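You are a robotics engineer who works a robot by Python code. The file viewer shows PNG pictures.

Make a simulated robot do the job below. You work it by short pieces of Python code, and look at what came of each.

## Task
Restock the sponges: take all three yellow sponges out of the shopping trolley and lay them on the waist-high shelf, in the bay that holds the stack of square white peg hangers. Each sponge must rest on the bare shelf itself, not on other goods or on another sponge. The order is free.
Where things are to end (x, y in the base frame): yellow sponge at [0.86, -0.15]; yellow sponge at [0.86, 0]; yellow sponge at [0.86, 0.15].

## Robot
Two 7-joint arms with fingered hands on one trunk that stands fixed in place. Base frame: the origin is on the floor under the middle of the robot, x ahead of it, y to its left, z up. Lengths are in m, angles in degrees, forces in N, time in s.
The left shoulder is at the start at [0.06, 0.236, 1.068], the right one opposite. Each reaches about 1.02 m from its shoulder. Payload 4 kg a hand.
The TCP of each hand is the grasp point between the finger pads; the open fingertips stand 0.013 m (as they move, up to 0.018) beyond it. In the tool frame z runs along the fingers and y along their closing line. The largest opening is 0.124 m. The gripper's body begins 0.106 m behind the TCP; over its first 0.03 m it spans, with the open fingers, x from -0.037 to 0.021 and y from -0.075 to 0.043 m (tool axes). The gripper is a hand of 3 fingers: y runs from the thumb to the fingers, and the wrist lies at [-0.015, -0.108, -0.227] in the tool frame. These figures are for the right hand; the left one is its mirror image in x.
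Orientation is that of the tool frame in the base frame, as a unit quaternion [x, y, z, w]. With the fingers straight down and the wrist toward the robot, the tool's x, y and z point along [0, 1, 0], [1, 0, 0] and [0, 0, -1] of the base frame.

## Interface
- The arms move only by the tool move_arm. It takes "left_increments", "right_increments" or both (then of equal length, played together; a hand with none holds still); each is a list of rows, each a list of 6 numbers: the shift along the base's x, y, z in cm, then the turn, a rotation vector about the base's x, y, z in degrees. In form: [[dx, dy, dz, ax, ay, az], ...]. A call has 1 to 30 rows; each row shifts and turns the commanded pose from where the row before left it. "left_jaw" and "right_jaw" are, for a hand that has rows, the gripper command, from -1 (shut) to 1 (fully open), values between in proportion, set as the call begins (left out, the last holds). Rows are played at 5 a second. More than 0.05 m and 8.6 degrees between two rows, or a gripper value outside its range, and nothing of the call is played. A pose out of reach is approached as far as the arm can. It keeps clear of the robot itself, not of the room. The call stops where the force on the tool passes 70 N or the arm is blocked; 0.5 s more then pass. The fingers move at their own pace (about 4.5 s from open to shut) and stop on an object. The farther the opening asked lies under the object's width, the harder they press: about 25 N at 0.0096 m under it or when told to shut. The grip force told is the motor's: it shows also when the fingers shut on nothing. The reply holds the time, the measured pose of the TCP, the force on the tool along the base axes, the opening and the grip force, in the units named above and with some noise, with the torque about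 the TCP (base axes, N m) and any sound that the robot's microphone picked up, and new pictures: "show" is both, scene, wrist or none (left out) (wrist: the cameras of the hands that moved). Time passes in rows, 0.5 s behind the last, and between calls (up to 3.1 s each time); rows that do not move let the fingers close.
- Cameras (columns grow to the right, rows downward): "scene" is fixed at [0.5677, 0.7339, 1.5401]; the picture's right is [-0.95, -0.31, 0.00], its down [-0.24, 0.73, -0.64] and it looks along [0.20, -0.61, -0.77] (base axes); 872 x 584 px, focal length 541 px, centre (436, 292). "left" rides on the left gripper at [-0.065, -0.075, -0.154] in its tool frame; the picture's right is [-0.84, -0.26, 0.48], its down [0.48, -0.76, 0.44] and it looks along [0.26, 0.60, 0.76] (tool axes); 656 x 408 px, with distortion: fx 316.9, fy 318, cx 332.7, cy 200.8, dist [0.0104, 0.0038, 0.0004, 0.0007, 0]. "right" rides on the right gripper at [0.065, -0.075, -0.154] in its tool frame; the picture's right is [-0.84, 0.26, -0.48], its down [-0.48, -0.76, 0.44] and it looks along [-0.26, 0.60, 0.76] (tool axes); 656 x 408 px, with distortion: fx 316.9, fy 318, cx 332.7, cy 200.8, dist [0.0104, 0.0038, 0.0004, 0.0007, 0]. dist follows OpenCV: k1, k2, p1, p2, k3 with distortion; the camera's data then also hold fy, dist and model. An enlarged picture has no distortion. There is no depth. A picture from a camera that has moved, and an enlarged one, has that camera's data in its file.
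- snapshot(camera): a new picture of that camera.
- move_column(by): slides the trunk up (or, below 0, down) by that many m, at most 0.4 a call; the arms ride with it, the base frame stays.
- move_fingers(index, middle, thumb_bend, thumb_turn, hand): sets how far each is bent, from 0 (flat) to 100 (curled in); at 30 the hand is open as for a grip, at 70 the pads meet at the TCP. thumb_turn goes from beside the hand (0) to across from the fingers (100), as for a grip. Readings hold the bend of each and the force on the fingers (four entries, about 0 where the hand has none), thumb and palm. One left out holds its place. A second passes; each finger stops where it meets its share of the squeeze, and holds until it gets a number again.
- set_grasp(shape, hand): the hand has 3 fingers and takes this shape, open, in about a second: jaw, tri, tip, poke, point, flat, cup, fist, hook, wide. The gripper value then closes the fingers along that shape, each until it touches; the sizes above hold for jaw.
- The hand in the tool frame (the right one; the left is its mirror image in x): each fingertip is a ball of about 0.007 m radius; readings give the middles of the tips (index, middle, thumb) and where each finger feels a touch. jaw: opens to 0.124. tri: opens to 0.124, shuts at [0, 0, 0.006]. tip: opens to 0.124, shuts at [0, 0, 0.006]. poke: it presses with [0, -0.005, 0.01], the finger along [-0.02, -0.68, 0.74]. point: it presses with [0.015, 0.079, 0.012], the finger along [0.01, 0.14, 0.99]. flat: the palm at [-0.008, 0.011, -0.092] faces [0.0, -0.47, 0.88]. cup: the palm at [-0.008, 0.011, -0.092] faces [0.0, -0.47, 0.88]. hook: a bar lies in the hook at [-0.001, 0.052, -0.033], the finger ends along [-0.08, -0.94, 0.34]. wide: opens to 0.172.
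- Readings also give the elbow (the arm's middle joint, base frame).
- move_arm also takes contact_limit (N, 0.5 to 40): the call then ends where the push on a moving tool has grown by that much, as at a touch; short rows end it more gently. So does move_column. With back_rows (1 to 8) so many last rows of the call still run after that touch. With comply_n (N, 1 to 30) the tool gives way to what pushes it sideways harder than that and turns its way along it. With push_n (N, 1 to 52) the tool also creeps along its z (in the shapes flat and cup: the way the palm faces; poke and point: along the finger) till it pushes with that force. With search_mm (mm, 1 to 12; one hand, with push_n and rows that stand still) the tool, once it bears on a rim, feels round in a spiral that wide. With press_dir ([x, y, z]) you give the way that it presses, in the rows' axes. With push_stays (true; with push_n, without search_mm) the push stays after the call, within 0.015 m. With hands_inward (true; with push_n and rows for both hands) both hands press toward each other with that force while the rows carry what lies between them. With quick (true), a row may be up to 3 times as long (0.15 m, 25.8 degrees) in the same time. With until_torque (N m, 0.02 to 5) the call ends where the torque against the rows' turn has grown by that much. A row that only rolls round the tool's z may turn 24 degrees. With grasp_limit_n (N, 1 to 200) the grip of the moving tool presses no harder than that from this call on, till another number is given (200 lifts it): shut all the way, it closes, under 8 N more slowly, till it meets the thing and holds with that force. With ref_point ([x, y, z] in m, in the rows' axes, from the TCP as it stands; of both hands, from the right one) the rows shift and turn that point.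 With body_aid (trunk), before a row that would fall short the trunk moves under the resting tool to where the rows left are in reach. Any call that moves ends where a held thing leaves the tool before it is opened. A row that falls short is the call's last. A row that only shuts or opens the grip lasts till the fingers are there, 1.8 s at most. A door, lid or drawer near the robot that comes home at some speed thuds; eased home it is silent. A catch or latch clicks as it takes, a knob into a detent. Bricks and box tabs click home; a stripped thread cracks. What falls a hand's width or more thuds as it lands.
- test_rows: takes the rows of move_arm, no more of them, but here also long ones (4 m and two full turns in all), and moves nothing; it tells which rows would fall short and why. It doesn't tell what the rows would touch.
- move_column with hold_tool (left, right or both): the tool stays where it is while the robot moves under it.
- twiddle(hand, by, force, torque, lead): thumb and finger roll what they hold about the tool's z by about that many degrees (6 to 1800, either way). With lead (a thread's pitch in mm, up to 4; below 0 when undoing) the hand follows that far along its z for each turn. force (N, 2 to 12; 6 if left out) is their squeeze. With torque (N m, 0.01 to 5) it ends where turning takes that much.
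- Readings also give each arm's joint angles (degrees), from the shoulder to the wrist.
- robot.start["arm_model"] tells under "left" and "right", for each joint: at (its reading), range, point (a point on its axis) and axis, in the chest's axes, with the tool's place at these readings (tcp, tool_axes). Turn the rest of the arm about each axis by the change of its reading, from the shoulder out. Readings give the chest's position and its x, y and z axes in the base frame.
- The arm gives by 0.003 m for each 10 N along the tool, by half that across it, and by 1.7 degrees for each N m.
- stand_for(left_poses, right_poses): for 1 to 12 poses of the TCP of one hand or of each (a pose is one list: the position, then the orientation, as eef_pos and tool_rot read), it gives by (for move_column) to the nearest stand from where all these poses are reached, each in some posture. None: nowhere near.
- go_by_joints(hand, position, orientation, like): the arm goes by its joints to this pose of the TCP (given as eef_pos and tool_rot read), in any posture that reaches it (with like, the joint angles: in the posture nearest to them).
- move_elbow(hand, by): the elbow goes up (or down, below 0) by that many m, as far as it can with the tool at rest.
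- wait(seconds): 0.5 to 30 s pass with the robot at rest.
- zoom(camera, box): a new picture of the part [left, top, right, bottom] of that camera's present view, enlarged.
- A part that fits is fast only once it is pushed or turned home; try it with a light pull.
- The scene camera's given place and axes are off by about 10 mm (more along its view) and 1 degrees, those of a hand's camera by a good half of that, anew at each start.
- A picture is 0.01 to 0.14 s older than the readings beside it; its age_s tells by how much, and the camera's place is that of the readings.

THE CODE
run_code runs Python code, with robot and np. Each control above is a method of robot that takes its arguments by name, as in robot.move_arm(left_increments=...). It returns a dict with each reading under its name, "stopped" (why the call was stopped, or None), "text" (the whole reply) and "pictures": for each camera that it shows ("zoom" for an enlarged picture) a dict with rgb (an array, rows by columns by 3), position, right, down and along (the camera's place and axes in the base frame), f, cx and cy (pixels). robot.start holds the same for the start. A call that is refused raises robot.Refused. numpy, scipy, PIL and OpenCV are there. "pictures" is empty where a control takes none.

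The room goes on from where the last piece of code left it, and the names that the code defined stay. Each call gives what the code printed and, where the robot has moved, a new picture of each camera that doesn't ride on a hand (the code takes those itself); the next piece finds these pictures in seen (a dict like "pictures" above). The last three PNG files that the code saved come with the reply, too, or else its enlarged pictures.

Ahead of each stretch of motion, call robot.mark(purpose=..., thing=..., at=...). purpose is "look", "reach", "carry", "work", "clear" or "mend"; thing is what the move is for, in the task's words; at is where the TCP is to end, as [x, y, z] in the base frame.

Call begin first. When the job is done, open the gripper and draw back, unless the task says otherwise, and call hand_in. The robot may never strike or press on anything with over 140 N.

Request:
begin()

```text
The code runs in /workdir/runs/start0.
t: 0.0
left_eef_pos: [0.6685, 0.2613, 0.938]
left_tool_rot: [0.707, 0.707, -0.001, -0.001]
left_wrist_force: [0.8, -0.5, 0.3]
left_wrist_torque: [0.01, 0.01, 0.03]
left_finger_gap: 0.1236
left_gripper_force: 0.1
left_shape: jaw
left_bend: [30.0, 30.0, 30.0, 98.0]
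left_finger forces: [0.0, 0.0, 0.0, 0.2, 0.1, 0.0]
left_fingertips: [[-0.0073, 0.0697, 0.005], [0.0093, 0.0689, 0.0053], [0.0003, -0.0686, 0.0022]]
left_joint angles: [-28.6, 30.3, -37.0, 109.2, 5.7, 7.4, -10.4]
left_elbow: [0.2703, 0.2645, 1.4024]
right_eef_pos: [0.6417, -0.2898, 1.0144]
right_tool_rot: [0.707, 0.707, -0.001, 0.0]
right_wrist_force: [0.0, 0.0, -0.4]
right_wrist_torque: [0.02, -0.02, 0.01]
right_finger_gap: 0.1235
right_gripper_force: 0.1
right_shape: jaw
right_bend: [30.0, 30.0, 30.0, 98.0]
right_finger forces: [0.0, 0.1, 0.2, 0.0, 0.0, 0.0]
right_fingertips: [[0.0078, 0.0687, 0.0054], [-0.0083, 0.0689, 0.0045], [-0.0006, -0.0689, 0.0021]]
right_joint angles: [-3.6, 15.8, -4.7, 109.9, -43.6, 21.0, 29.2]
right_elbow: [0.206, -0.3564, 1.4195]
trunk travel left (down, up): [-0.431, 0.159]
chest position: [0.0034, 0.0003, 1.0664]
chest axes: [[1.0, 0.0, -0.0021], [0.0, 1.0, 0.0002], [0.0021, -0.0002, 1.0]]
at 0 s; pictures: scene
```

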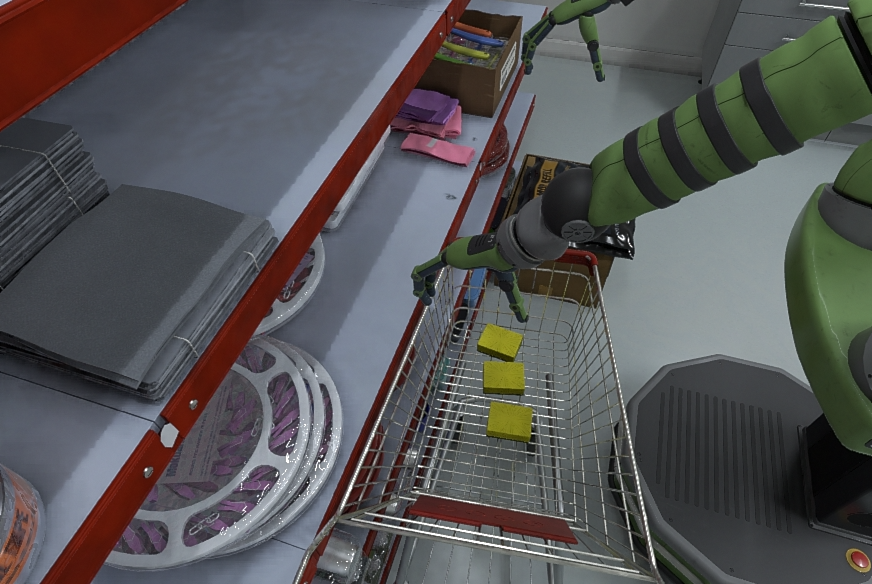

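```python
from PIL import Image
import json
print(robot.start.keys())
print(json.dumps(robot.start['arm_model'],default=str))
S=robot.snapshot(camera='scene')['pictures']['scene']
L=robot.snapshot(camera='left')['pictures']['left']
R=robot.snapshot(camera='right')['pictures']['right']
for p in (S,L,R): print({k:v for k,v in p.items() if k!='rgb'})
def save(p,n,s=1):
    im=Image.fromarray(np.array(p['rgb']).astype(np.uint8))
    if s!=1: im=im.resize((int(im.width*s),int(im.height*s)),Image.LANCZOS)
    im.save(n)
save(L,'L.png',2);save(R,'R.png',2);save(S,'S.png',2)
```

```text
dict_keys(['stopped', 'text', 't', 'left_eef_pos', 'left_tool_rot', 'left_wrist_force', 'left_wrist_torque', 'left_finger_gap', 'left_gripper_force', 'left_shape', 'left_bend', 'left_finger forces', 'left_fingertips', 'left_joint angles', 'left_elbow', 'right_eef_pos', 'right_tool_rot', 'right_wrist_force', 'right_wrist_torque', 'right_finger_gap', 'right_gripper_force', 'right_shape', 'right_bend', 'right_finger forces', 'right_fingertips', 'right_joint angles', 'right_elbow', 'trunk travel left (down, up)', 'chest position', 'chest axes', 'pictures', 'arm_model'])
{"left": {"at": [-28.58, 30.33, -37.01, 109.16, 5.71, 7.35, -10.45], "range": [[-129.0, 129.0], [-84.0, 118.0], [-147.0, 147.0], [2.0, 147.0], [-164.0, 164.0], [-115.0, 115.0], [-172.0, 172.0]], "point": [[0.0581, 0.1768, -0.1613], [0.0578, 0.2358, 0.0004], [0.1105, 0.2441, 0.1071], [0.2685, 0.2652, 0.3385], [0.3796, 0.2712, 0.2811], [0.5563, 0.277, 0.1007], [0.5986, 0.277, 0.0449]], "axis": [[-0.0019, 0.3431, 0.9393], [0.4791, 0.8248, -0.3003], [-0.4416, -0.0692, -0.8945], [-0.0741, 0.9964, -0.0405], [-0.6996, -0.023, 0.7141], [-0.1445, 0.9834, -0.1098], [-0.6043, 0.0002, 0.7968]], "slides": [false, false, false, false, false, false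, false], "tcp": [0.6646, 0.2618, -0.1257], "tool_axes": [[0.0, 1.0, -0.0002], [1.0, 0.0, 0.0031], [0.0031, -0.0002, -1.0]]}, "right": {"at": [-3.58, 15.83, -4.74, 109.91, -43.56, 20.96, 29.25], "range": [[-129.0, 129.0], [-84.0, 118.0], [-147.0, 147.0], [2.0, 147.0], [-164.0, 164.0], [-115.0, 115.0], [-172.0, 172.0]], "point": [[0.0581, -0.1764, -0.1612], [0.0578, -0.2353, 0.0005], [0.09, -0.2728, 0.109], [0.2031, -0.3572, 0.3521], [0.3226, -0.3471, 0.3162], [0.5279, -0.303, 0.1759], [0.5702, -0.303, 0.1201]], "axis": [[0.0019, 0.3427, -0.9395], [-0.0632, 0.9376, 0.3419], [0.2704, -0.3137, 0.9102], [0.0163, 0.9468, 0.3214], [0.813, 0.1745, -0.5555], [-0.3892, 0.8725, -0.2955], [0.6044, -0.0003, -0.7967]], "slides": [false, false, false, false, false, false, false], "tcp": [0.6362, -0.288, -0.0505], "tool_axes": [[0.0001, 1.0, -0.0003], [1.0, -0.0001, 0.0032], [0.0032, -0.0003, -1.0]]}}
{'position': array([0.5677, 0.7339, 1.5401]), 'right': array([-0.9502, -0.3116,  0.    ]), 'down': array([-0.2397,  0.7307, -0.6392]), 'along': array([ 0.1992, -0.6074, -0.769 ]), 'f': 541.1, 'cx': 436.0, 'cy': 292.0, 'age_s': 0.037}
{'position': array([0.5941, 0.1959, 1.0925]), 'right': array([-0.2568, -0.837 , -0.4831]), 'down': array([-0.7598,  0.4838, -0.4343]), 'along': array([ 0.5972,  0.2556, -0.7603]), 'f': 316.9, 'cx': 332.7, 'cy': 200.8, 'fy': 318.0, 'dist': array([0.0104, 0.0038, 0.0004, 0.0007, 0.    ]), 'model': 'radial', 'age_s': 0.033}
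{'position': array([ 0.565 , -0.224 ,  1.1669]), 'right': array([ 0.258 , -0.8373,  0.4821]), 'down': array([-0.7602, -0.4839, -0.4335]), 'along': array([ 0.5962, -0.2546, -0.7614]), 'f': 316.9, 'cx': 332.7, 'cy': 200.8, 'fy': 318.0, 'dist': array([0.0104, 0.0038, 0.0004, 0.0007, 0.    ]), 'model': 'radial', 'age_s': 0.035}
at 0 s; pictures: L.png, R.png, S.png
```

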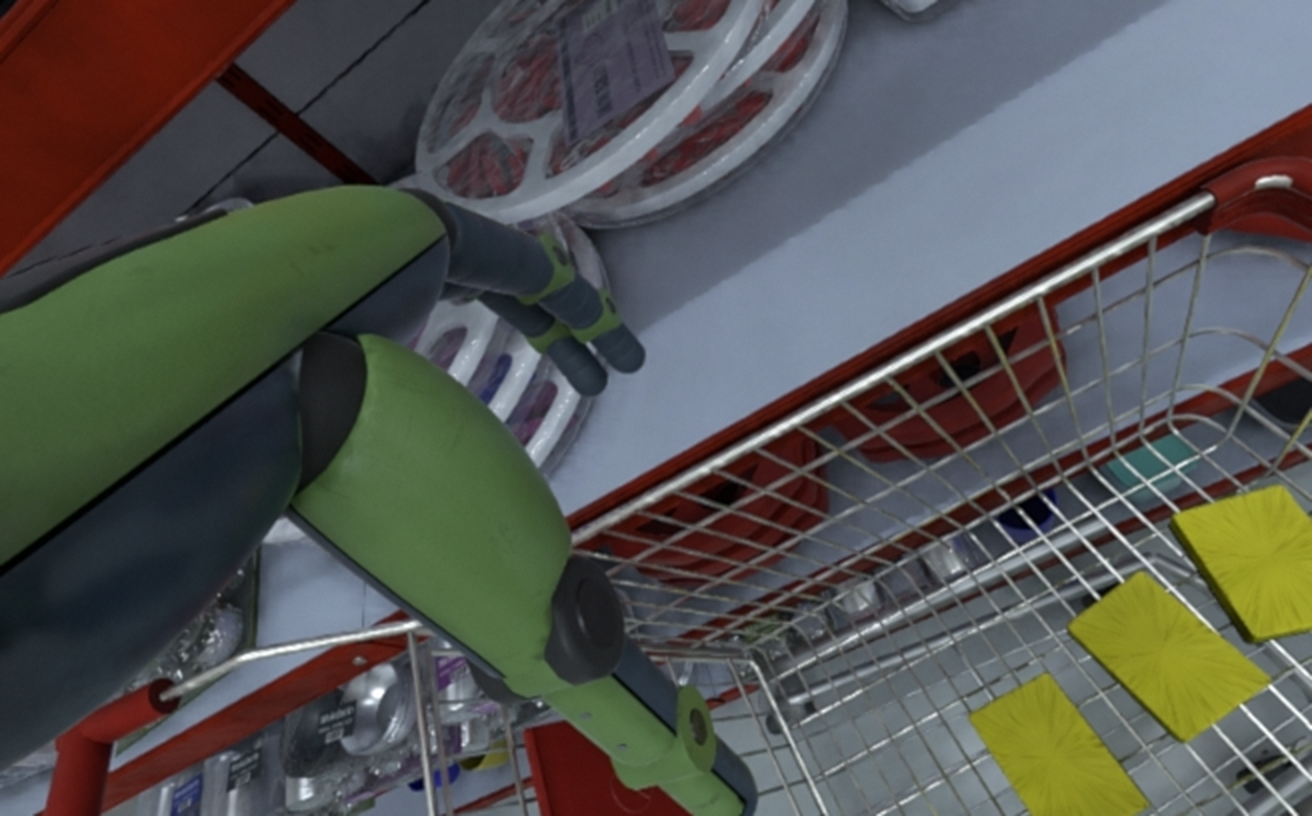

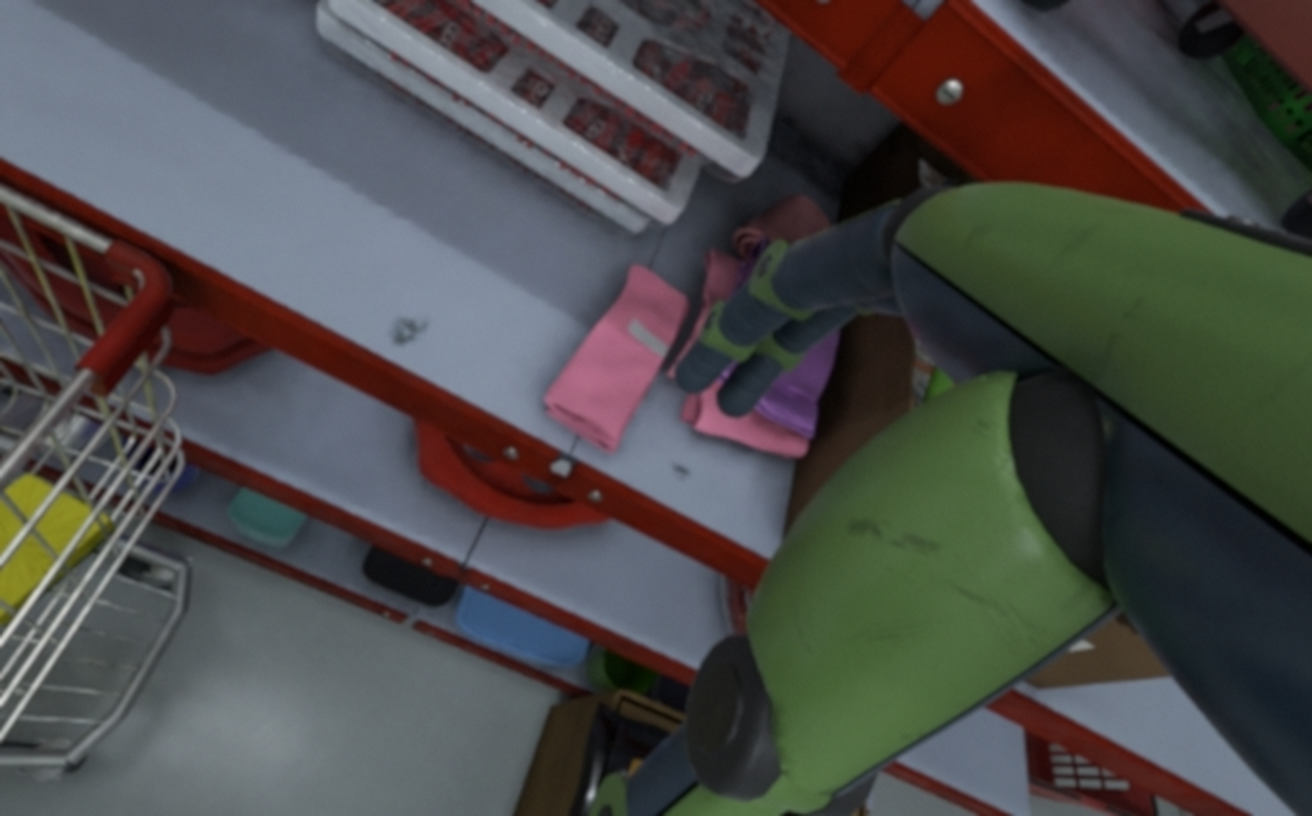

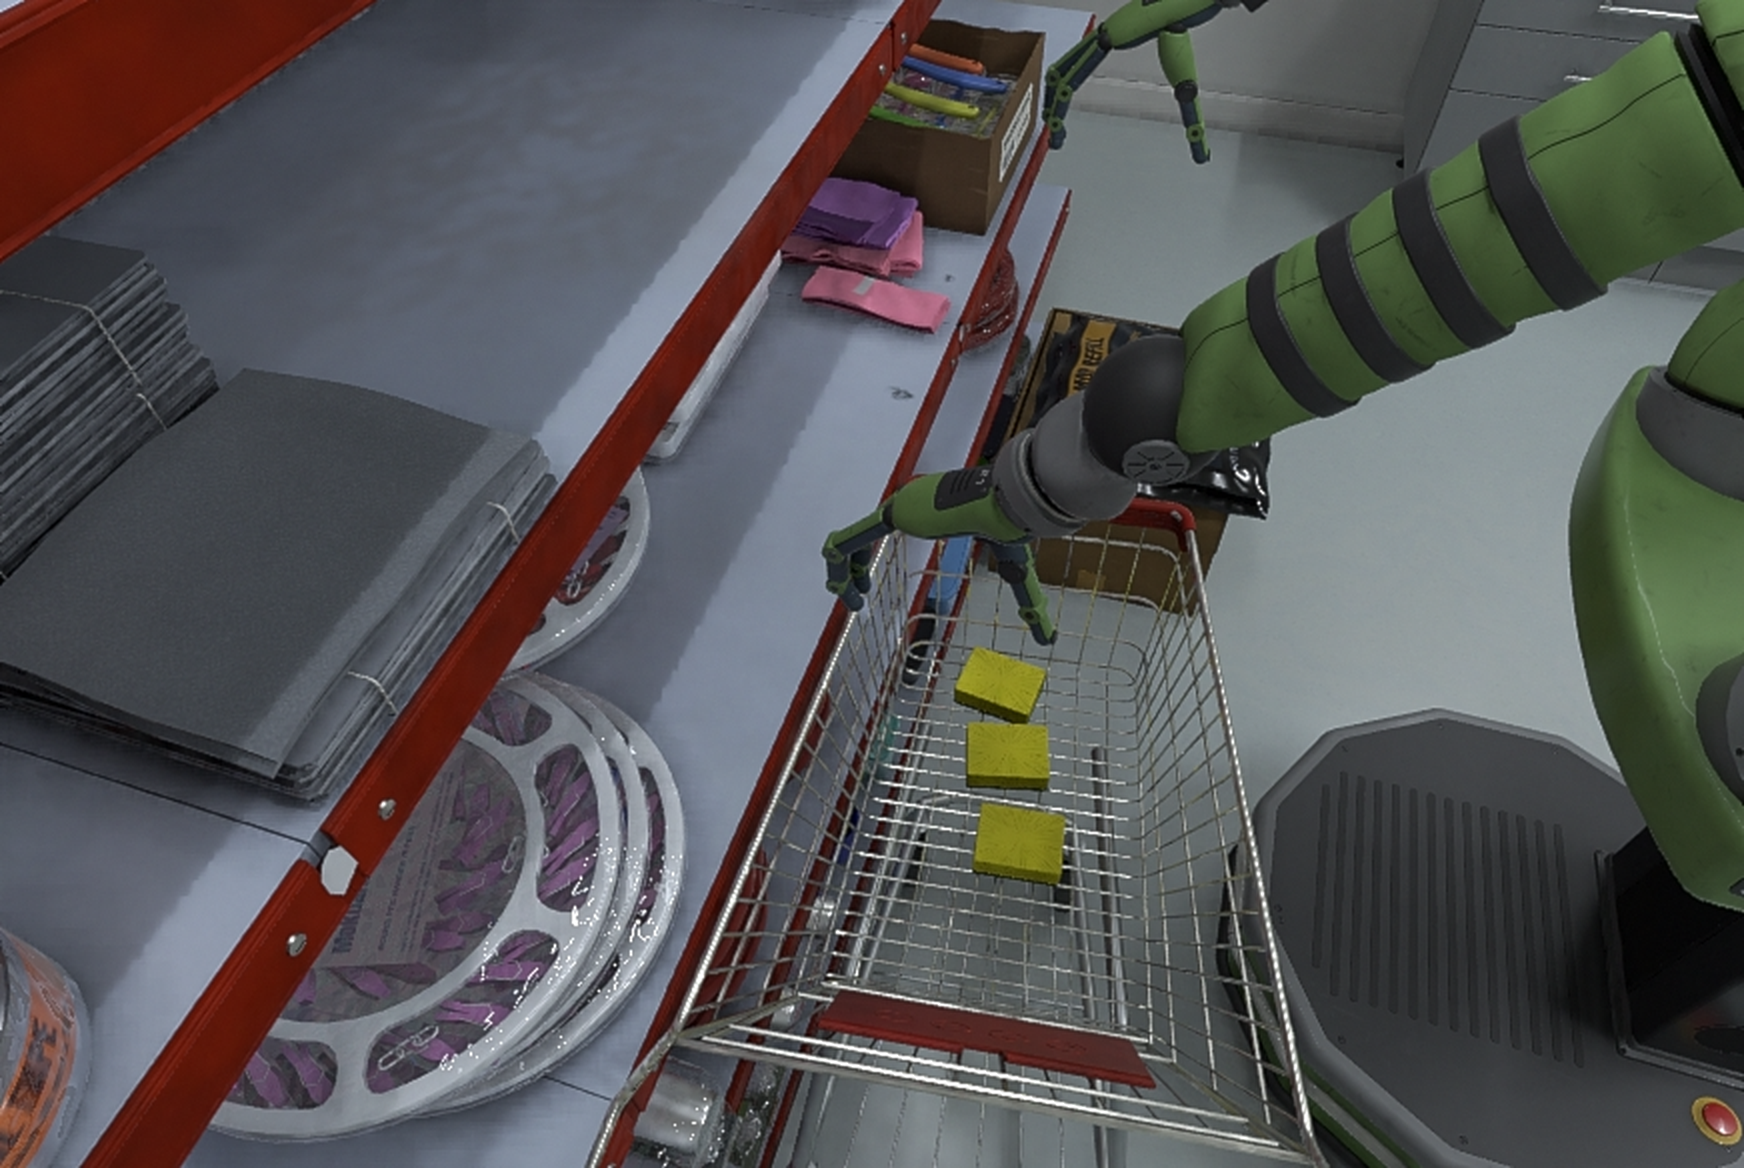

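```python
import cv2
from scipy.spatial.transform import Rotation as Rot
def ray(p,u,v):
    fx=p['f'];fy=p.get('fy',fx)
    if 'dist' in p and p['dist'] is not None:
        K=np.array([[fx,0,p['cx']],[0,fy,p['cy']],[0,0,1.]])
        x,y=cv2.undistortPoints(np.array([[[u,v]]],float),K,np.array(p['dist'],float))[0,0]
    else: x,y=(u-p['cx'])/fx,(v-p['cy'])/fy
    d=np.array(p['along'])+x*np.array(p['right'])+y*np.array(p['down'])
    return np.array(p['position'],float),d/np.linalg.norm(d)
def tri(*obs):
    A=np.zeros((3,3));b=np.zeros(3);rs=[ray(*o) for o in obs]
    for o,d in rs:
        M=np.eye(3)-np.outer(d,d);A+=M;b+=M@o
    X=np.linalg.solve(A,b)
    return X.round(4),[round(float(np.linalg.norm(np.cross(X-o,d))),4) for o,d in rs]
def onz(p,u,v,z):
    o,d=ray(p,u,v);return (o+d*(z-o[2])/d[2]).round(4)
def onx(p,u,v,x):
    o,d=ray(p,u,v);return (o+d*(x-o[0])/d[0]).round(4)
def proj(p,X):
    v=np.array(X)-p['position'];x=v@p['right']/(v@p['along']);y=v@p['down']/(v@p['along'])
    if 'dist' in p:
        k1,k2,p1,p2,k3=p['dist'];r2=x*x+y*y;s=1+k1*r2+k2*r2*r2
        x,y=x*s+2*p1*x*y+p2*(r2+2*x*x),y*s+p1*(r2+2*y*y)+2*p2*x*y
    return np.array([p['cx']+p['f']*x,p['cy']+p.get('fy',p['f'])*y])
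ZS=robot.zoom(camera='scene',box=[430,310,580,460])['pictures']['zoom']
ZL=robot.zoom(camera='left',box=[470,222,656,408])['pictures']['zoom']
ZR=robot.zoom(camera='right',box=[0,90,240,330])['pictures']['zoom']
for p in (ZS,ZL,ZR): print(p['rgb'].shape,{k:v for k,v in p.items() if k!='rgb'})
save(ZS,'a.png');save(ZL,'b.png');save(ZR,'c.png')
```

```text
(584, 872, 3) {'position': array([0.5677, 0.7339, 1.5401]), 'right': array([-0.9502, -0.3116,  0.    ]), 'down': array([-0.2397,  0.7307, -0.6392]), 'along': array([ 0.1992, -0.6074, -0.769 ]), 'f': 2106.8, 'cx': 167.4, 'cy': -70.1, 'age_s': 0.037}
(412, 656, 3) {'position': array([0.5941, 0.1959, 1.0925]), 'right': array([-0.2568, -0.837 , -0.4831]), 'down': array([-0.7598,  0.4838, -0.4343]), 'along': array([ 0.5972,  0.2556, -0.7603]), 'f': 709.3, 'cx': -79.4, 'cy': -46.4, 'age_s': 0.033}
(412, 656, 3) {'position': array([ 0.565 , -0.224 ,  1.1669]), 'right': array([ 0.258 , -0.8373,  0.4821]), 'down': array([-0.7602, -0.4839, -0.4335]), 'along': array([ 0.5962, -0.2546, -0.7614]), 'f': 546.6, 'cx': 566.5, 'cy': 190.2, 'age_s': 0.035}
at 0 s; pictures: a.png, b.png, c.png
```

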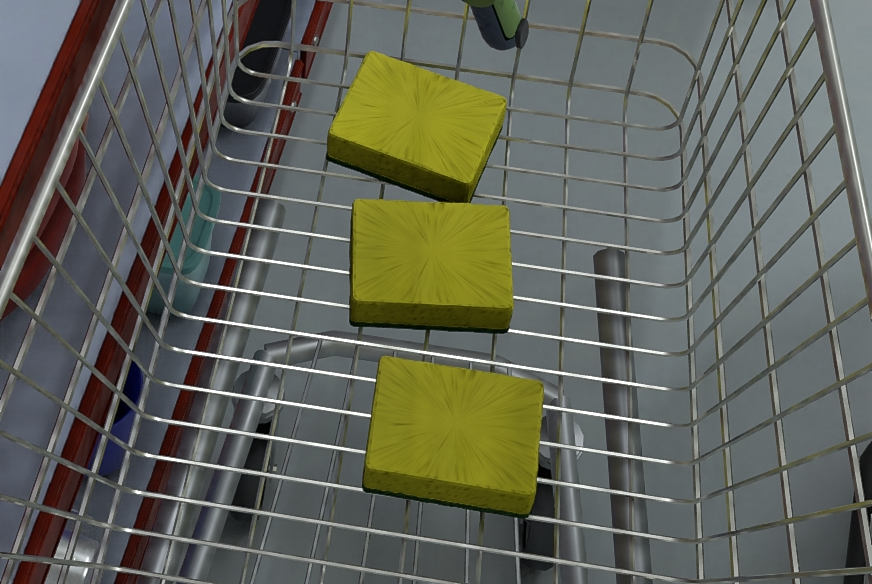

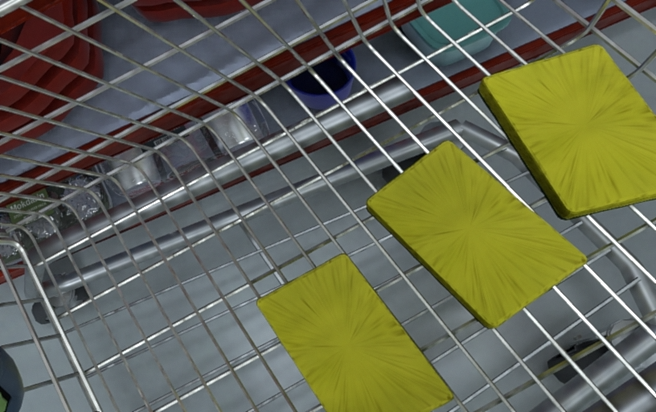

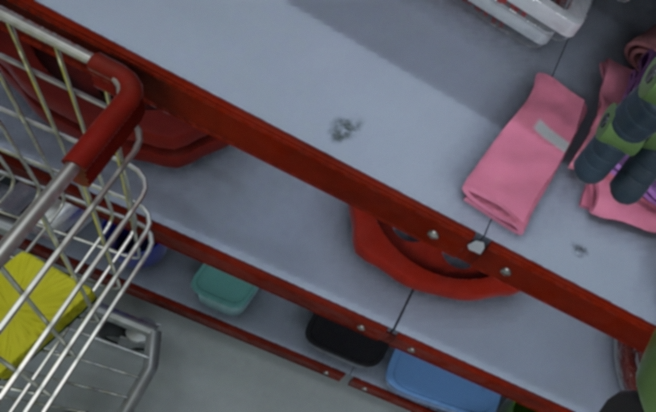

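```python
print('A');
for s,l in [((370,51),(603,44)),((329,135),(483,79)),((470,183),(570,211)),((419,115),(588,128))]: print(tri((ZS,*s),(ZL,*l)))
print('B')
for s,l in [((354,199),(449,140)),((509,206),(587,260)),((512,308),(492,328)),((351,302),(367,202)),((432,252),(472,231))]: print(tri((ZS,*s),(ZL,*l)))
print('C')
for s,l in [((381,356),(345,254)),((544,380),(453,398)),((365,469),(257,300)),((456,423),(347,347))]: print(tri((ZS,*s),(ZL,*l)))
print('stain',tri((S,901/2,393/2),(R,405/2,330/2)), tri((S,949/2,277/2),(R,681/2,470/2)))
print('pink',tri((S,934/2,331/2),(R,546/2,408/2)))
print('sq hanger corner',tri((S,660/2,460/2),(R,322/2,35/2),(L,910/2,18/2)))
print('rim red end',tri((L,1208/2,203/2),(R,110/2,247/2)))
Z1=robot.zoom(camera='scene',box=[300,100,540,290])['pictures']['zoom']
Z2=robot.zoom(camera='scene',box=[280,230,680,584])['pictures']['zoom']
Z3=robot.zoom(camera='scene',box=[380,0,560,120])['pictures']['zoom']
save(Z1,'a.png');save(Z2,'b.png');save(Z3,'c.png')
```

```text
A
(array([ 0.6949, -0.0141,  0.5333]), [0.0099, 0.0099])
(array([0.7028, 0.0506, 0.5319]), [0.0104, 0.0104])
(array([0.6191, 0.0577, 0.5285]), [0.0108, 0.0108])
(array([0.6562, 0.0223, 0.5317]), [0.0095, 0.0095])
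B
(array([0.6779, 0.0881, 0.5302]), [0.0101, 0.0101])
(array([0.5946, 0.0665, 0.528 ]), [0.0106, 0.0106])
(array([0.5791, 0.1285, 0.5249]), [0.0106, 0.0106])
(array([0.6631, 0.1496, 0.5242]), [0.0101, 0.0101])
(array([0.6279, 0.1074, 0.5265]), [0.0097, 0.0097])
C
(array([0.6395, 0.1782, 0.5263]), [0.0105, 0.0105])
(array([0.5541, 0.1671, 0.526 ]), [0.0109, 0.0109])
(array([0.6323, 0.2416, 0.5215]), [0.0114, 0.0114])
(array([0.5927, 0.205 , 0.5263]), [0.0108, 0.0108])
stain (array([ 0.8266, -0.1588,  0.7534]), [0.0001, 0.0001]) (array([ 0.8379, -0.3958,  0.7477]), [0.0011, 0.0011])
pink (array([ 0.8221, -0.2724,  0.7575]), [0.0008, 0.0008])
sq hanger corner (array([1.0344, 0.0276, 0.765 ]), [0.0061, 0.0049, 0.0095])
rim red end (array([0.7847, 0.0027, 0.7575]), [0.0073, 0.0073])
at 0 s; pictures: a.png, b.png, c.png
```

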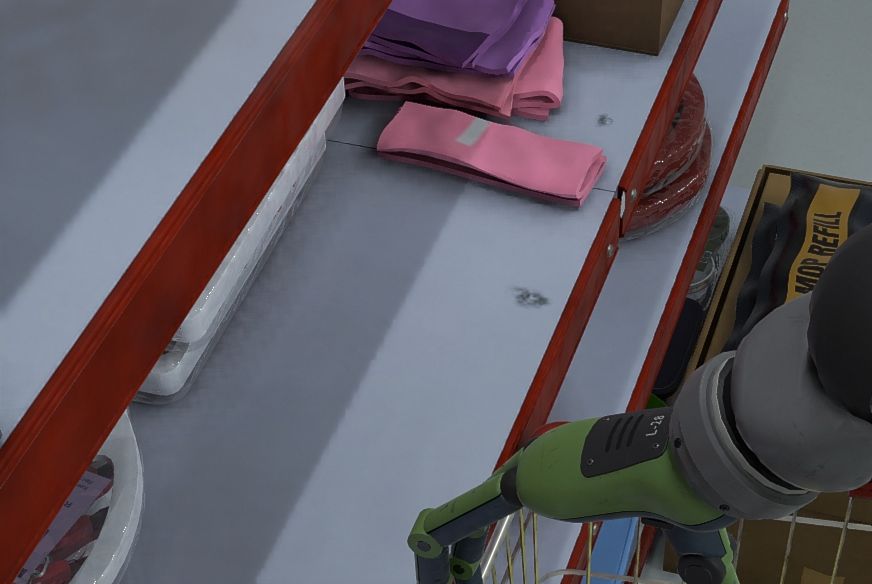

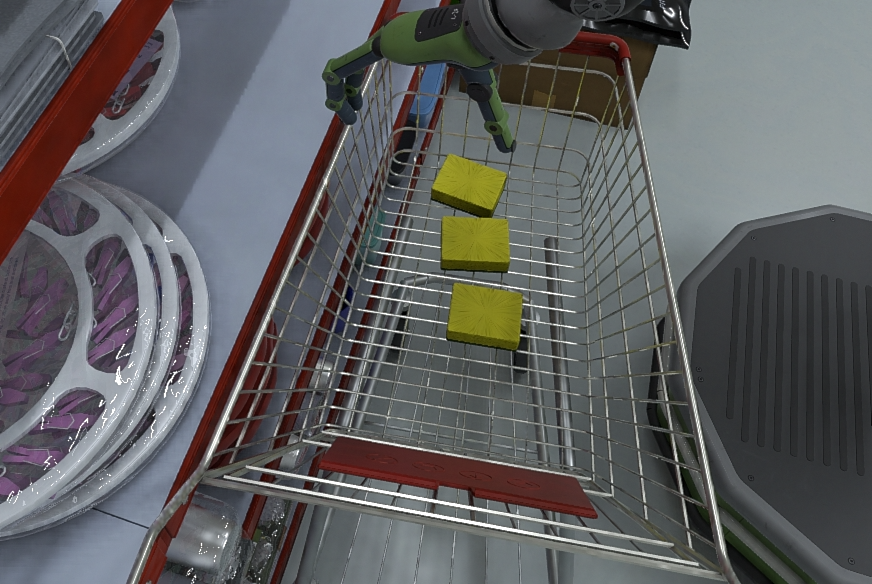

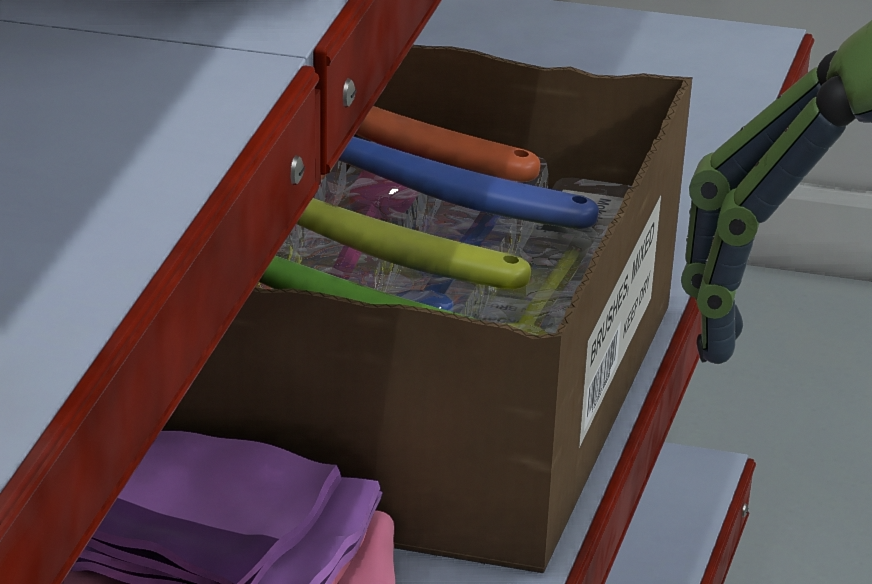

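```python
from PIL import ImageDraw
st=robot.start
def tips(st,h):
    return np.array(st[h+'_eef_pos'])+Rot.from_quat(st[h+'_tool_rot']).apply(np.array(st[h+'_fingertips']))
def draw(p,pts,r=None):
    im=Image.fromarray(np.array(p['rgb']).astype(np.uint8));d=ImageDraw.Draw(im)
    for X in pts:
        u,v=proj(p,X); rr=3 if r is None else r*p['f']/((np.array(X)-p['position'])@p['along'])
        d.ellipse([u-rr,v-rr,u+rr,v+rr],outline=(255,0,255))
    return im
ZT1=robot.zoom(camera='scene',box=[400,250,545,347])['pictures']['zoom']
ZT2=robot.zoom(camera='scene',box=[490,10,635,107])['pictures']['zoom']
ZT3=robot.zoom(camera='left',box=[250,130,370,205])['pictures']['zoom']
ZT4=robot.zoom(camera='right',box=[300,140,420,215])['pictures']['zoom']
draw(ZT1,tips(st,'left'),.007).save('a.png');draw(ZT2,tips(st,'right'),.007).save('b.png')
im=Image.new('RGB',(1312,412));im.paste(draw(ZT3,tips(st,'left'),.007),(0,0));im.paste(draw(ZT4,tips(st,'right'),.007),(656,0));im.save('c.png')
for p,h in ((ZT1,'left'),(ZT2,'right'),(ZT3,'left'),(ZT4,'right')): print([proj(p,X).round(1) for X in tips(st,h)])
```

```text
[array([165.3, 239.2]), array([146.3, 291. ]), array([717.1, 396. ])]
[array([234.1, 347. ]), array([244. , 320.6]), array([669.4, 392. ])]
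[array([385.9, 293.5]), array([283.3, 362.3]), array([ 690.1, 1573.8])]
[array([256.3, 223.4]), array([362.6, 280.8]), array([ -31.4, 1493.4])]
at 0 s; pictures: a.png, b.png, c.png
```

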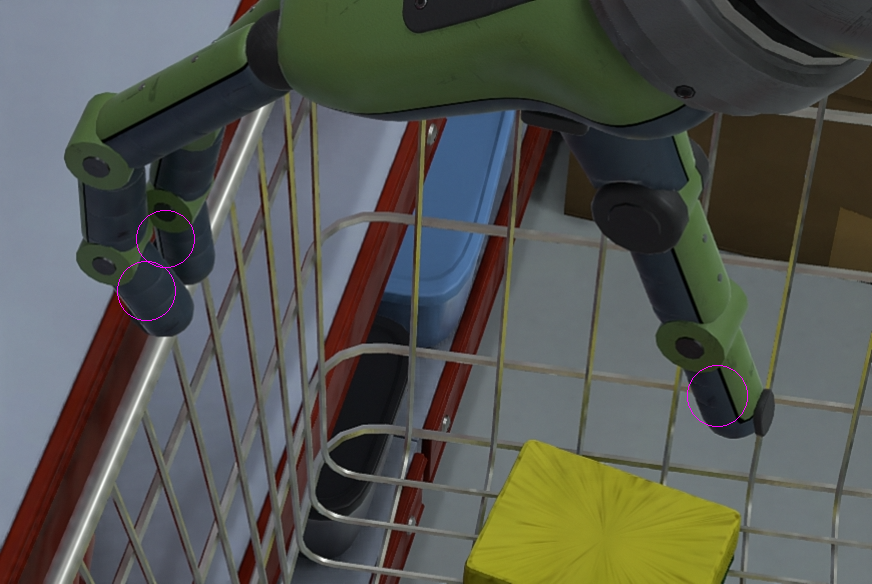

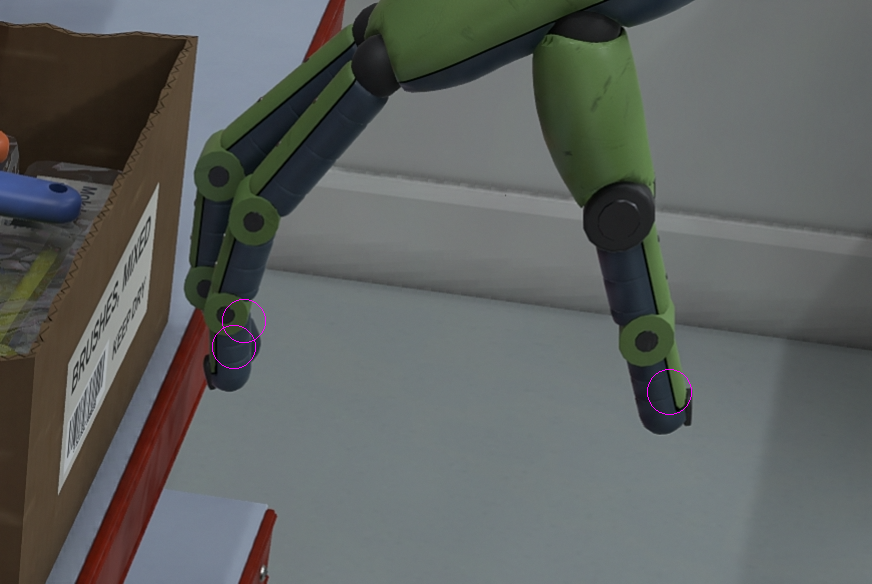

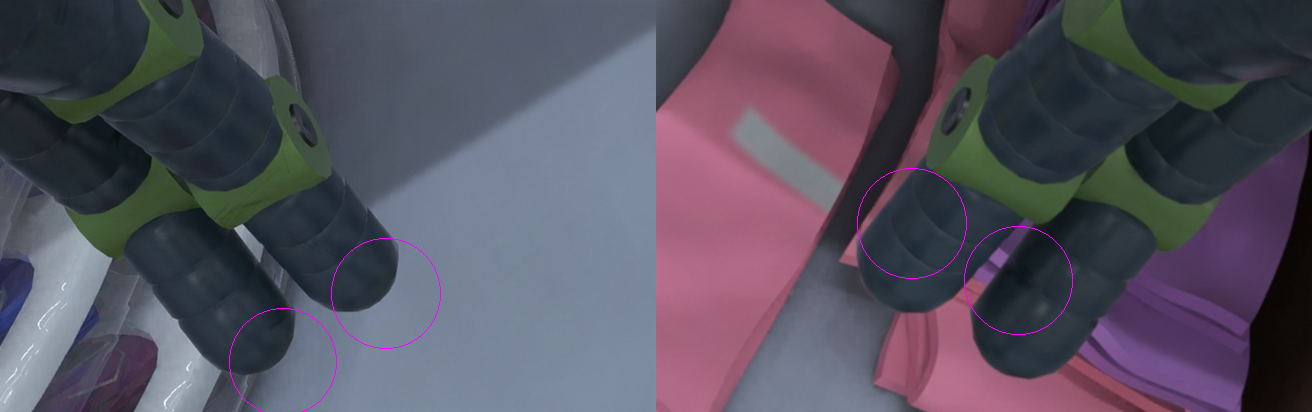

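```python
ZR2=robot.zoom(camera='right',box=[0,220,150,315])['pictures']['zoom']
ZR3=robot.zoom(camera='right',box=[0,85,190,205])['pictures']['zoom']
ZL2=robot.zoom(camera='left',box=[490,50,656,155])['pictures']['zoom']
ZR4=robot.zoom(camera='right',box=[370,0,530,100])['pictures']['zoom']
ZL3=robot.zoom(camera='left',box=[60,270,280,408])['pictures']['zoom']
ZL4=robot.zoom(camera='left',box=[0,0,240,150])['pictures']['zoom']
ZS2=robot.zoom(camera='scene',box=[250,450,450,584])['pictures']['zoom']
def grid(ps,n,cols=2):
    ims=[p if isinstance(p,Image.Image) else Image.fromarray(np.array(p['rgb']).astype(np.uint8)) for p in ps]
    w=max(i.width for i in ims);h=max(i.height for i in ims)
    im=Image.new('RGB',(w*cols,h*((len(ims)+cols-1)//cols)))
    for k,i in enumerate(ims): im.paste(i,((k%cols)*w,(k//cols)*h))
    im.save(n)
grid([ZR2,ZR3,ZL2,ZR4],'a.png');grid([ZL3,ZL4],'b.png');save(ZS2,'c.png')
```

```text
at 0 s; pictures: a.png, b.png, c.png
```

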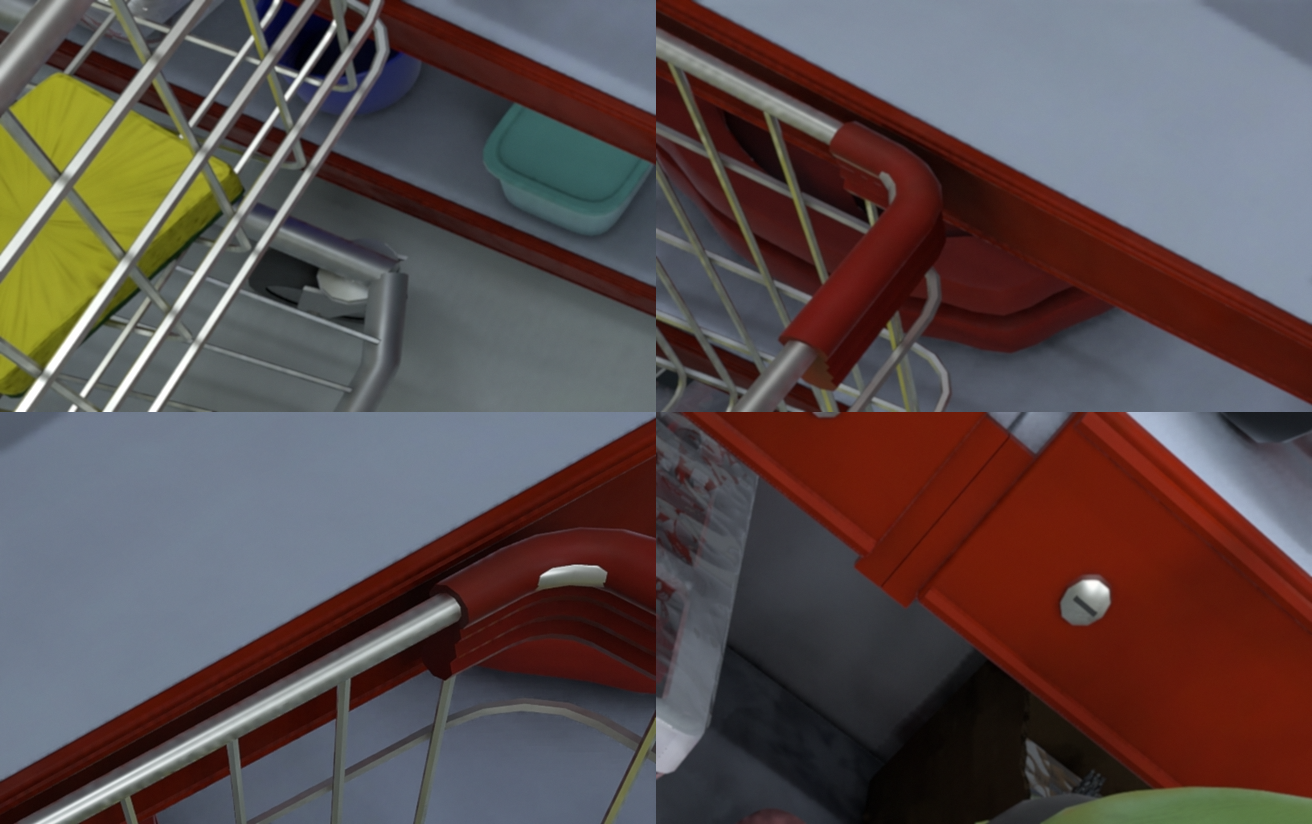

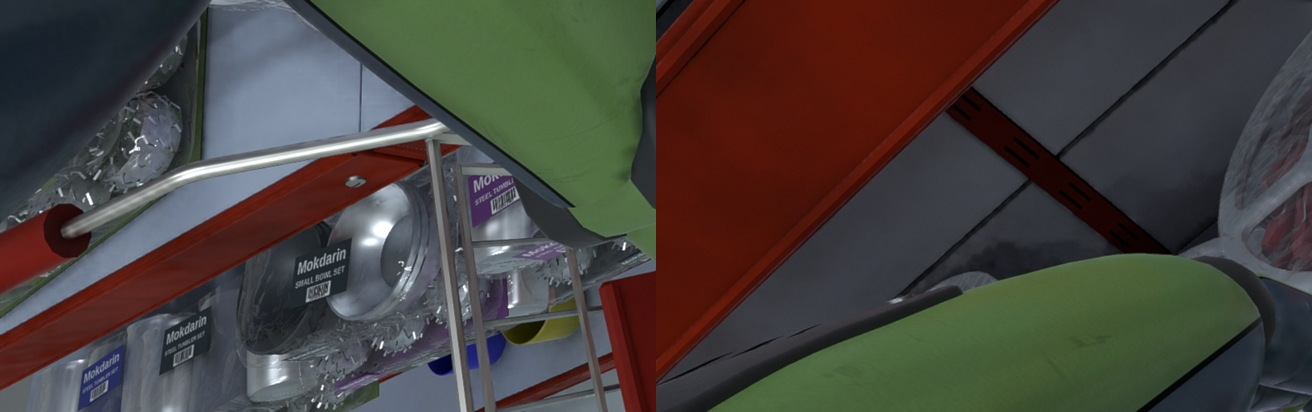

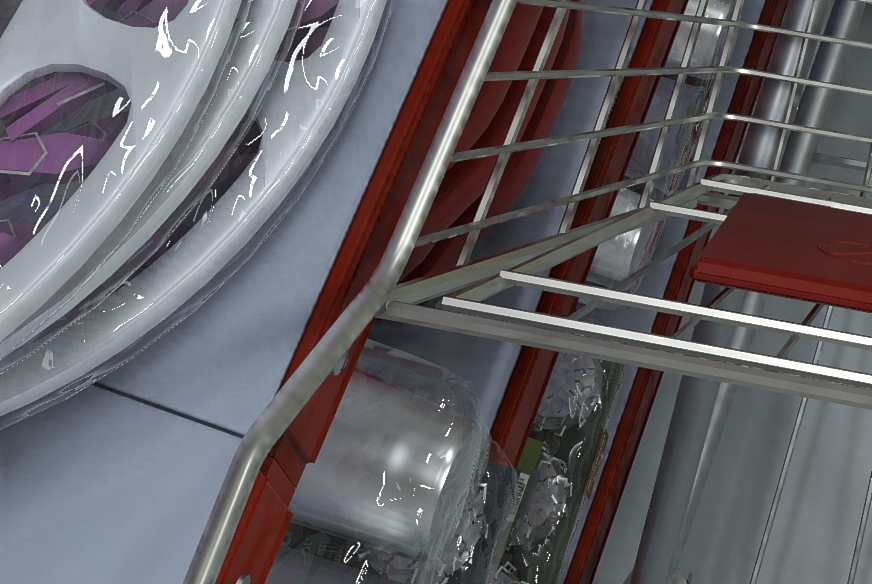

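```python
from scipy.optimize import least_squares
def corr(p,e):
    # e: camera-frame shift(3), rotvec(3)
    M=np.array([p['right'],p['down'],p['along']]).T
    M2=M@Rot.from_rotvec(e[3:]).as_matrix()
    q=dict(p);q['position']=np.array(p['position'])+M@e[:3];q['right'],q['down'],q['along']=M2.T
    return q
nom={'right':np.array([[0.008,0.069,0.005],[-0.009,0.069,0.005],[0,-0.069,0.002]])};nom['left']=nom['right']*[-1,1,1]
def T(h): return np.array(st[h+'_eef_pos'])+Rot.from_quat(st[h+'_tool_rot']).apply(nom[h])
TL,TR=T('left'),T('right')
known=[(0,ZT1,(186,255),TL[0]),(0,ZT1,(165,308),TL[1]),(0,ZT1,(731,408),TL[2]),(0,ZT2,(229,368),TR[0]),(0,ZT2,(662,412),TR[2]),
(1,ZT3,(345,258),TL[0]),(1,ZT3,(242,322),TL[1]),(2,ZT4,(256,259),TR[0]),(2,ZT4,(370,325),TR[1])]
pts={}
for n,s,l in [('A1',(370,51),(603,44)),('A4',(329,135),(483,79)),('A3',(470,183),(570,211)),('Ac',(419,115),(588,128)),('B1',(354,199),(449,140)),('B2',(509,206),(587,260)),('B3',(512,308),(492,328)),('B4',(351,302),(367,202)),('Bc',(432,252),(472,231)),('C1',(381,356),(345,254)),('C2',(544,380),(453,398)),('C4',(365,469),(257,300)),('Cc',(456,423),(347,347))]:
    pts[n]=[(0,ZS,s),(1,ZL,l)]
pts['A4'].append((2,ZR2,(58,71)));pts['A1'].append((2,ZR2,(232,167)));pts['Ac'].append((2,ZR2,(35,225)))
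pts['bolt1']=[(0,Z1,(611,250)),(2,ZR,(433,235))];pts['bolt2']=[(0,Z1,(634,194)),(2,ZR,(506,271))]
pts['st1']=[(0,Z1,(531,297)),(2,ZR,(343,128))];pts['st2']=[(0,Z1,(604,120)),(2,ZR,(580,249))]
pts['ubolt']=[(0,Z3,(349,92)),(2,ZR4,(1085-656,602-412))]
pts['ulow']=[(0,Z3,(326,172)),(2,ZR4,(920-656,598-412))]
pts['utop']=[(0,Z3,(320,52)),(2,ZR4,(1085-656,408-412))]
pts['rimend']=[(1,ZL2,(452,606-412)),(2,ZR3,(836-656,134))]
pts['rimw1']=[(1,ZL2,(344,672-412)),(2,ZR3,(768-656,105))]
pts['rimw2']=[(1,ZL2,(231,730-412)),(2,ZR3,(671-656,58))]
pts['rimback']=[(0,ZS2,(381,306)),(1,ZL3,(432,140))]
pts['flap']=[(0,ZS2,(697,265)),(1,ZL3,(606,284))]
names=list(pts)
X0=np.array([tri(*[(p,*uv) for c,p,uv in pts[n]])[0] for n in names])
fb=[541.1,316.9,316.9]
def res(x):
    E=x[:18].reshape(3,6);X=x[18:].reshape(-1,3);r=[]
    for c,p,uv,P in known: r+=list((proj(corr(p,E[c]),P)-uv)*fb[c]/p['f']/(0.8 if c==0 else 1.0))
    for n,P in zip(names,X):
        for c,p,uv in pts[n]: r+=list((proj(corr(p,E[c]),P)-uv)*fb[c]/p['f']/0.8)
    r+=list(E[0]/np.array([.007,.007,.012,.012,.012,.012]))
    for c in (1,2): r+=list(E[c]/np.array([.004,.004,.007,.007,.007,.007]))
    return np.array(r)
sol=least_squares(res,np.r_[np.zeros(18),X0.ravel()],loss='soft_l1')
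E=sol.x[:18].reshape(3,6);print((E*[1e3,1e3,1e3,57.3,57.3,57.3]).round(2));print(np.abs(sol.fun).max(),np.sqrt((sol.fun**2).mean()))
P3=dict(zip(names,sol.x[18:].reshape(-1,3)))
for n in names: print(n,P3[n].round(4))
```

```text
[[-0.89  1.09 -6.38  0.4  -0.22  0.63]
 [ 5.92  3.6  -7.88 -0.42  0.11  0.14]
 [ 0.48 -5.24  7.54  0.03 -0.05  0.18]]
1.4794580281307956 0.35220749689699044
A1 [ 0.6942 -0.0257  0.5215]
A4 [0.7026 0.0403 0.5191]
A3 [0.6169 0.0511 0.5223]
Ac [0.6547 0.0112 0.5169]
B1 [0.6768 0.0798 0.5195]
B2 [0.592  0.061  0.5243]
B3 [0.5763 0.124  0.5219]
B4 [0.6615 0.1434 0.5158]
Bc [0.6252 0.1012 0.5203]
C1 [0.6375 0.173  0.5195]
C2 [0.5514 0.1633 0.5241]
C4 [0.6306 0.2375 0.5152]
Cc [0.5902 0.2009 0.522 ]
bolt1 [ 0.7961 -0.2654  0.7324]
bolt2 [ 0.7966 -0.3373  0.7337]
st1 [ 0.8293 -0.16    0.7621]
st2 [ 0.8367 -0.3885  0.7613]
ubolt [ 0.8839 -0.3371  1.0665]
ulow [ 0.8852 -0.3089  1.0457]
utop [ 0.8879 -0.3089  1.0918]
rimend [ 0.7809 -0.0024  0.7625]
rimw1 [0.7829 0.0222 0.7552]
rimw2 [0.7826 0.0518 0.7556]
rimback [0.7816 0.5498 0.7544]
flap [0.6969 0.4927 0.7079]
at 0 s; pictures: none, as the robot has not moved
```

```python
cS=corr(S,E[0]);cZS=corr(ZS,E[0]);cZ2=corr(Z2,E[0]);cZ1=corr(Z1,E[0]);cL=corr(L,E[1]);cR=corr(R,E[2])
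print('near rim',[onz(cZ2,*uv,0.757) for uv in [(625,62),(650,190),(680,335),(705,470),(725,580),(622,42),(570,38)]])
print('floor near',[onz(cZS,*uv,0.49) for uv in [(670,155),(670,220),(675,320),(680,425),(680,550)]])
print('floor far',[onz(cZS,*uv,0.49) for uv in [(235,130),(222,190),(190,285),(160,385),(130,495)]])
for n,cs in dict(A=[(370,51),(506,97),(470,183),(329,135)],B=[(354,199),(509,206),(512,308),(351,302)],C=[(381,356),(544,380),(533,492),(365,469)]).items():
    Q=np.array([onz(cZS,*uv,0.52) for uv in cs]);lg=(Q[0]-Q[1]+Q[3]-Q[2])/2;sh=(Q[3]-Q[0]+Q[2]-Q[1])/2
    print(n,Q.mean(0).round(4),np.linalg.norm(lg).round(4),np.linalg.norm(sh).round(4),np.degrees(np.arctan2(lg[1],lg[0])).round(1),np.degrees(np.arctan2(sh[1],sh[0])).round(1))
Xt=onz(cZS,533,492,.52)
for dz in (.02,.025,.03,.035): print(dz,proj(cZS,Xt-[0,0,dz]))
print('round hangers',[onz(cZ2,*uv,0.775) for uv in [(212,310),(205,260),(180,215),(130,185),(200,390),(180,40),(160,110)]])
print('shelf edge',[onz(cZ1,*uv,0.76) for uv in [(615,195),(500,455)]],[onz(cZ2,*uv,0.76) for uv in [(330,130),(180,480)]])
print('pink',[onz(cZ1,*uv,0.76) for uv in [(580,208),(380,155)]])
print('sq',[onz(cZ1,*uv,0.76) for uv in [(325,150),(185,398)]])
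im=draw(cS,[[.86,y,.76] for y in (-.15,0,.15)],.04);im.save('a.png')
```

```text
near rim [array([ 0.4985, -0.0438,  0.757 ]), array([0.45  , 0.1346, 0.757 ]), array([0.4051, 0.2934, 0.757 ]), array([0.3738, 0.4131, 0.757 ]), array([0.3527, 0.4951, 0.757 ]), array([ 0.5062, -0.0761,  0.757 ]), array([ 0.5676, -0.0641,  0.757 ])]
floor near [array([ 0.5077, -0.026 ,  0.49  ]), array([0.5005, 0.0195, 0.49  ]), array([0.4872, 0.0847, 0.49  ]), array([0.4744, 0.1485, 0.49  ]), array([0.4632, 0.2198, 0.49  ])]
floor far [array([0.7614, 0.0345, 0.49  ]), array([0.7564, 0.0781, 0.49  ]), array([0.7552, 0.1453, 0.49  ]), array([0.7521, 0.2108, 0.49  ]), array([0.7473, 0.2775, 0.49  ])]
A [0.6554 0.0122 0.52  ] 0.0863 0.0669 -5.7 83.6
B [0.6266 0.1016 0.52  ] 0.0885 0.0669 14.7 103.2
C [0.5904 0.2    0.52  ] 0.0876 0.0663 8.6 96.7
0.02 [528.40544271 508.66021399]
0.025 [527.25818097 512.78029736]
0.03 [526.11878729 516.87212469]
0.035 [524.98718101 520.93598566]
round hangers [array([0.8308, 0.4104, 0.775 ]), array([0.8594, 0.3631, 0.775 ]), array([0.9055, 0.3228, 0.775 ]), array([0.9718, 0.3046, 0.775 ]), array([0.8091, 0.485 , 0.775 ]), array([1.013 , 0.0961, 0.775 ]), array([0.9873, 0.2024, 0.775 ])]
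shelf edge [array([ 0.8031, -0.2971,  0.76  ]), array([ 0.8032, -0.0026,  0.76  ])] [array([0.8001, 0.1615, 0.76  ]), array([0.7971, 0.5572, 0.76  ])]
pink [array([ 0.8245, -0.2735,  0.76  ]), array([ 0.9943, -0.2927,  0.76  ])]
sq [array([ 1.0384, -0.2862,  0.76  ]), array([1.0258, 0.009 , 0.76  ])]
at 0 s; pictures: a.png
```

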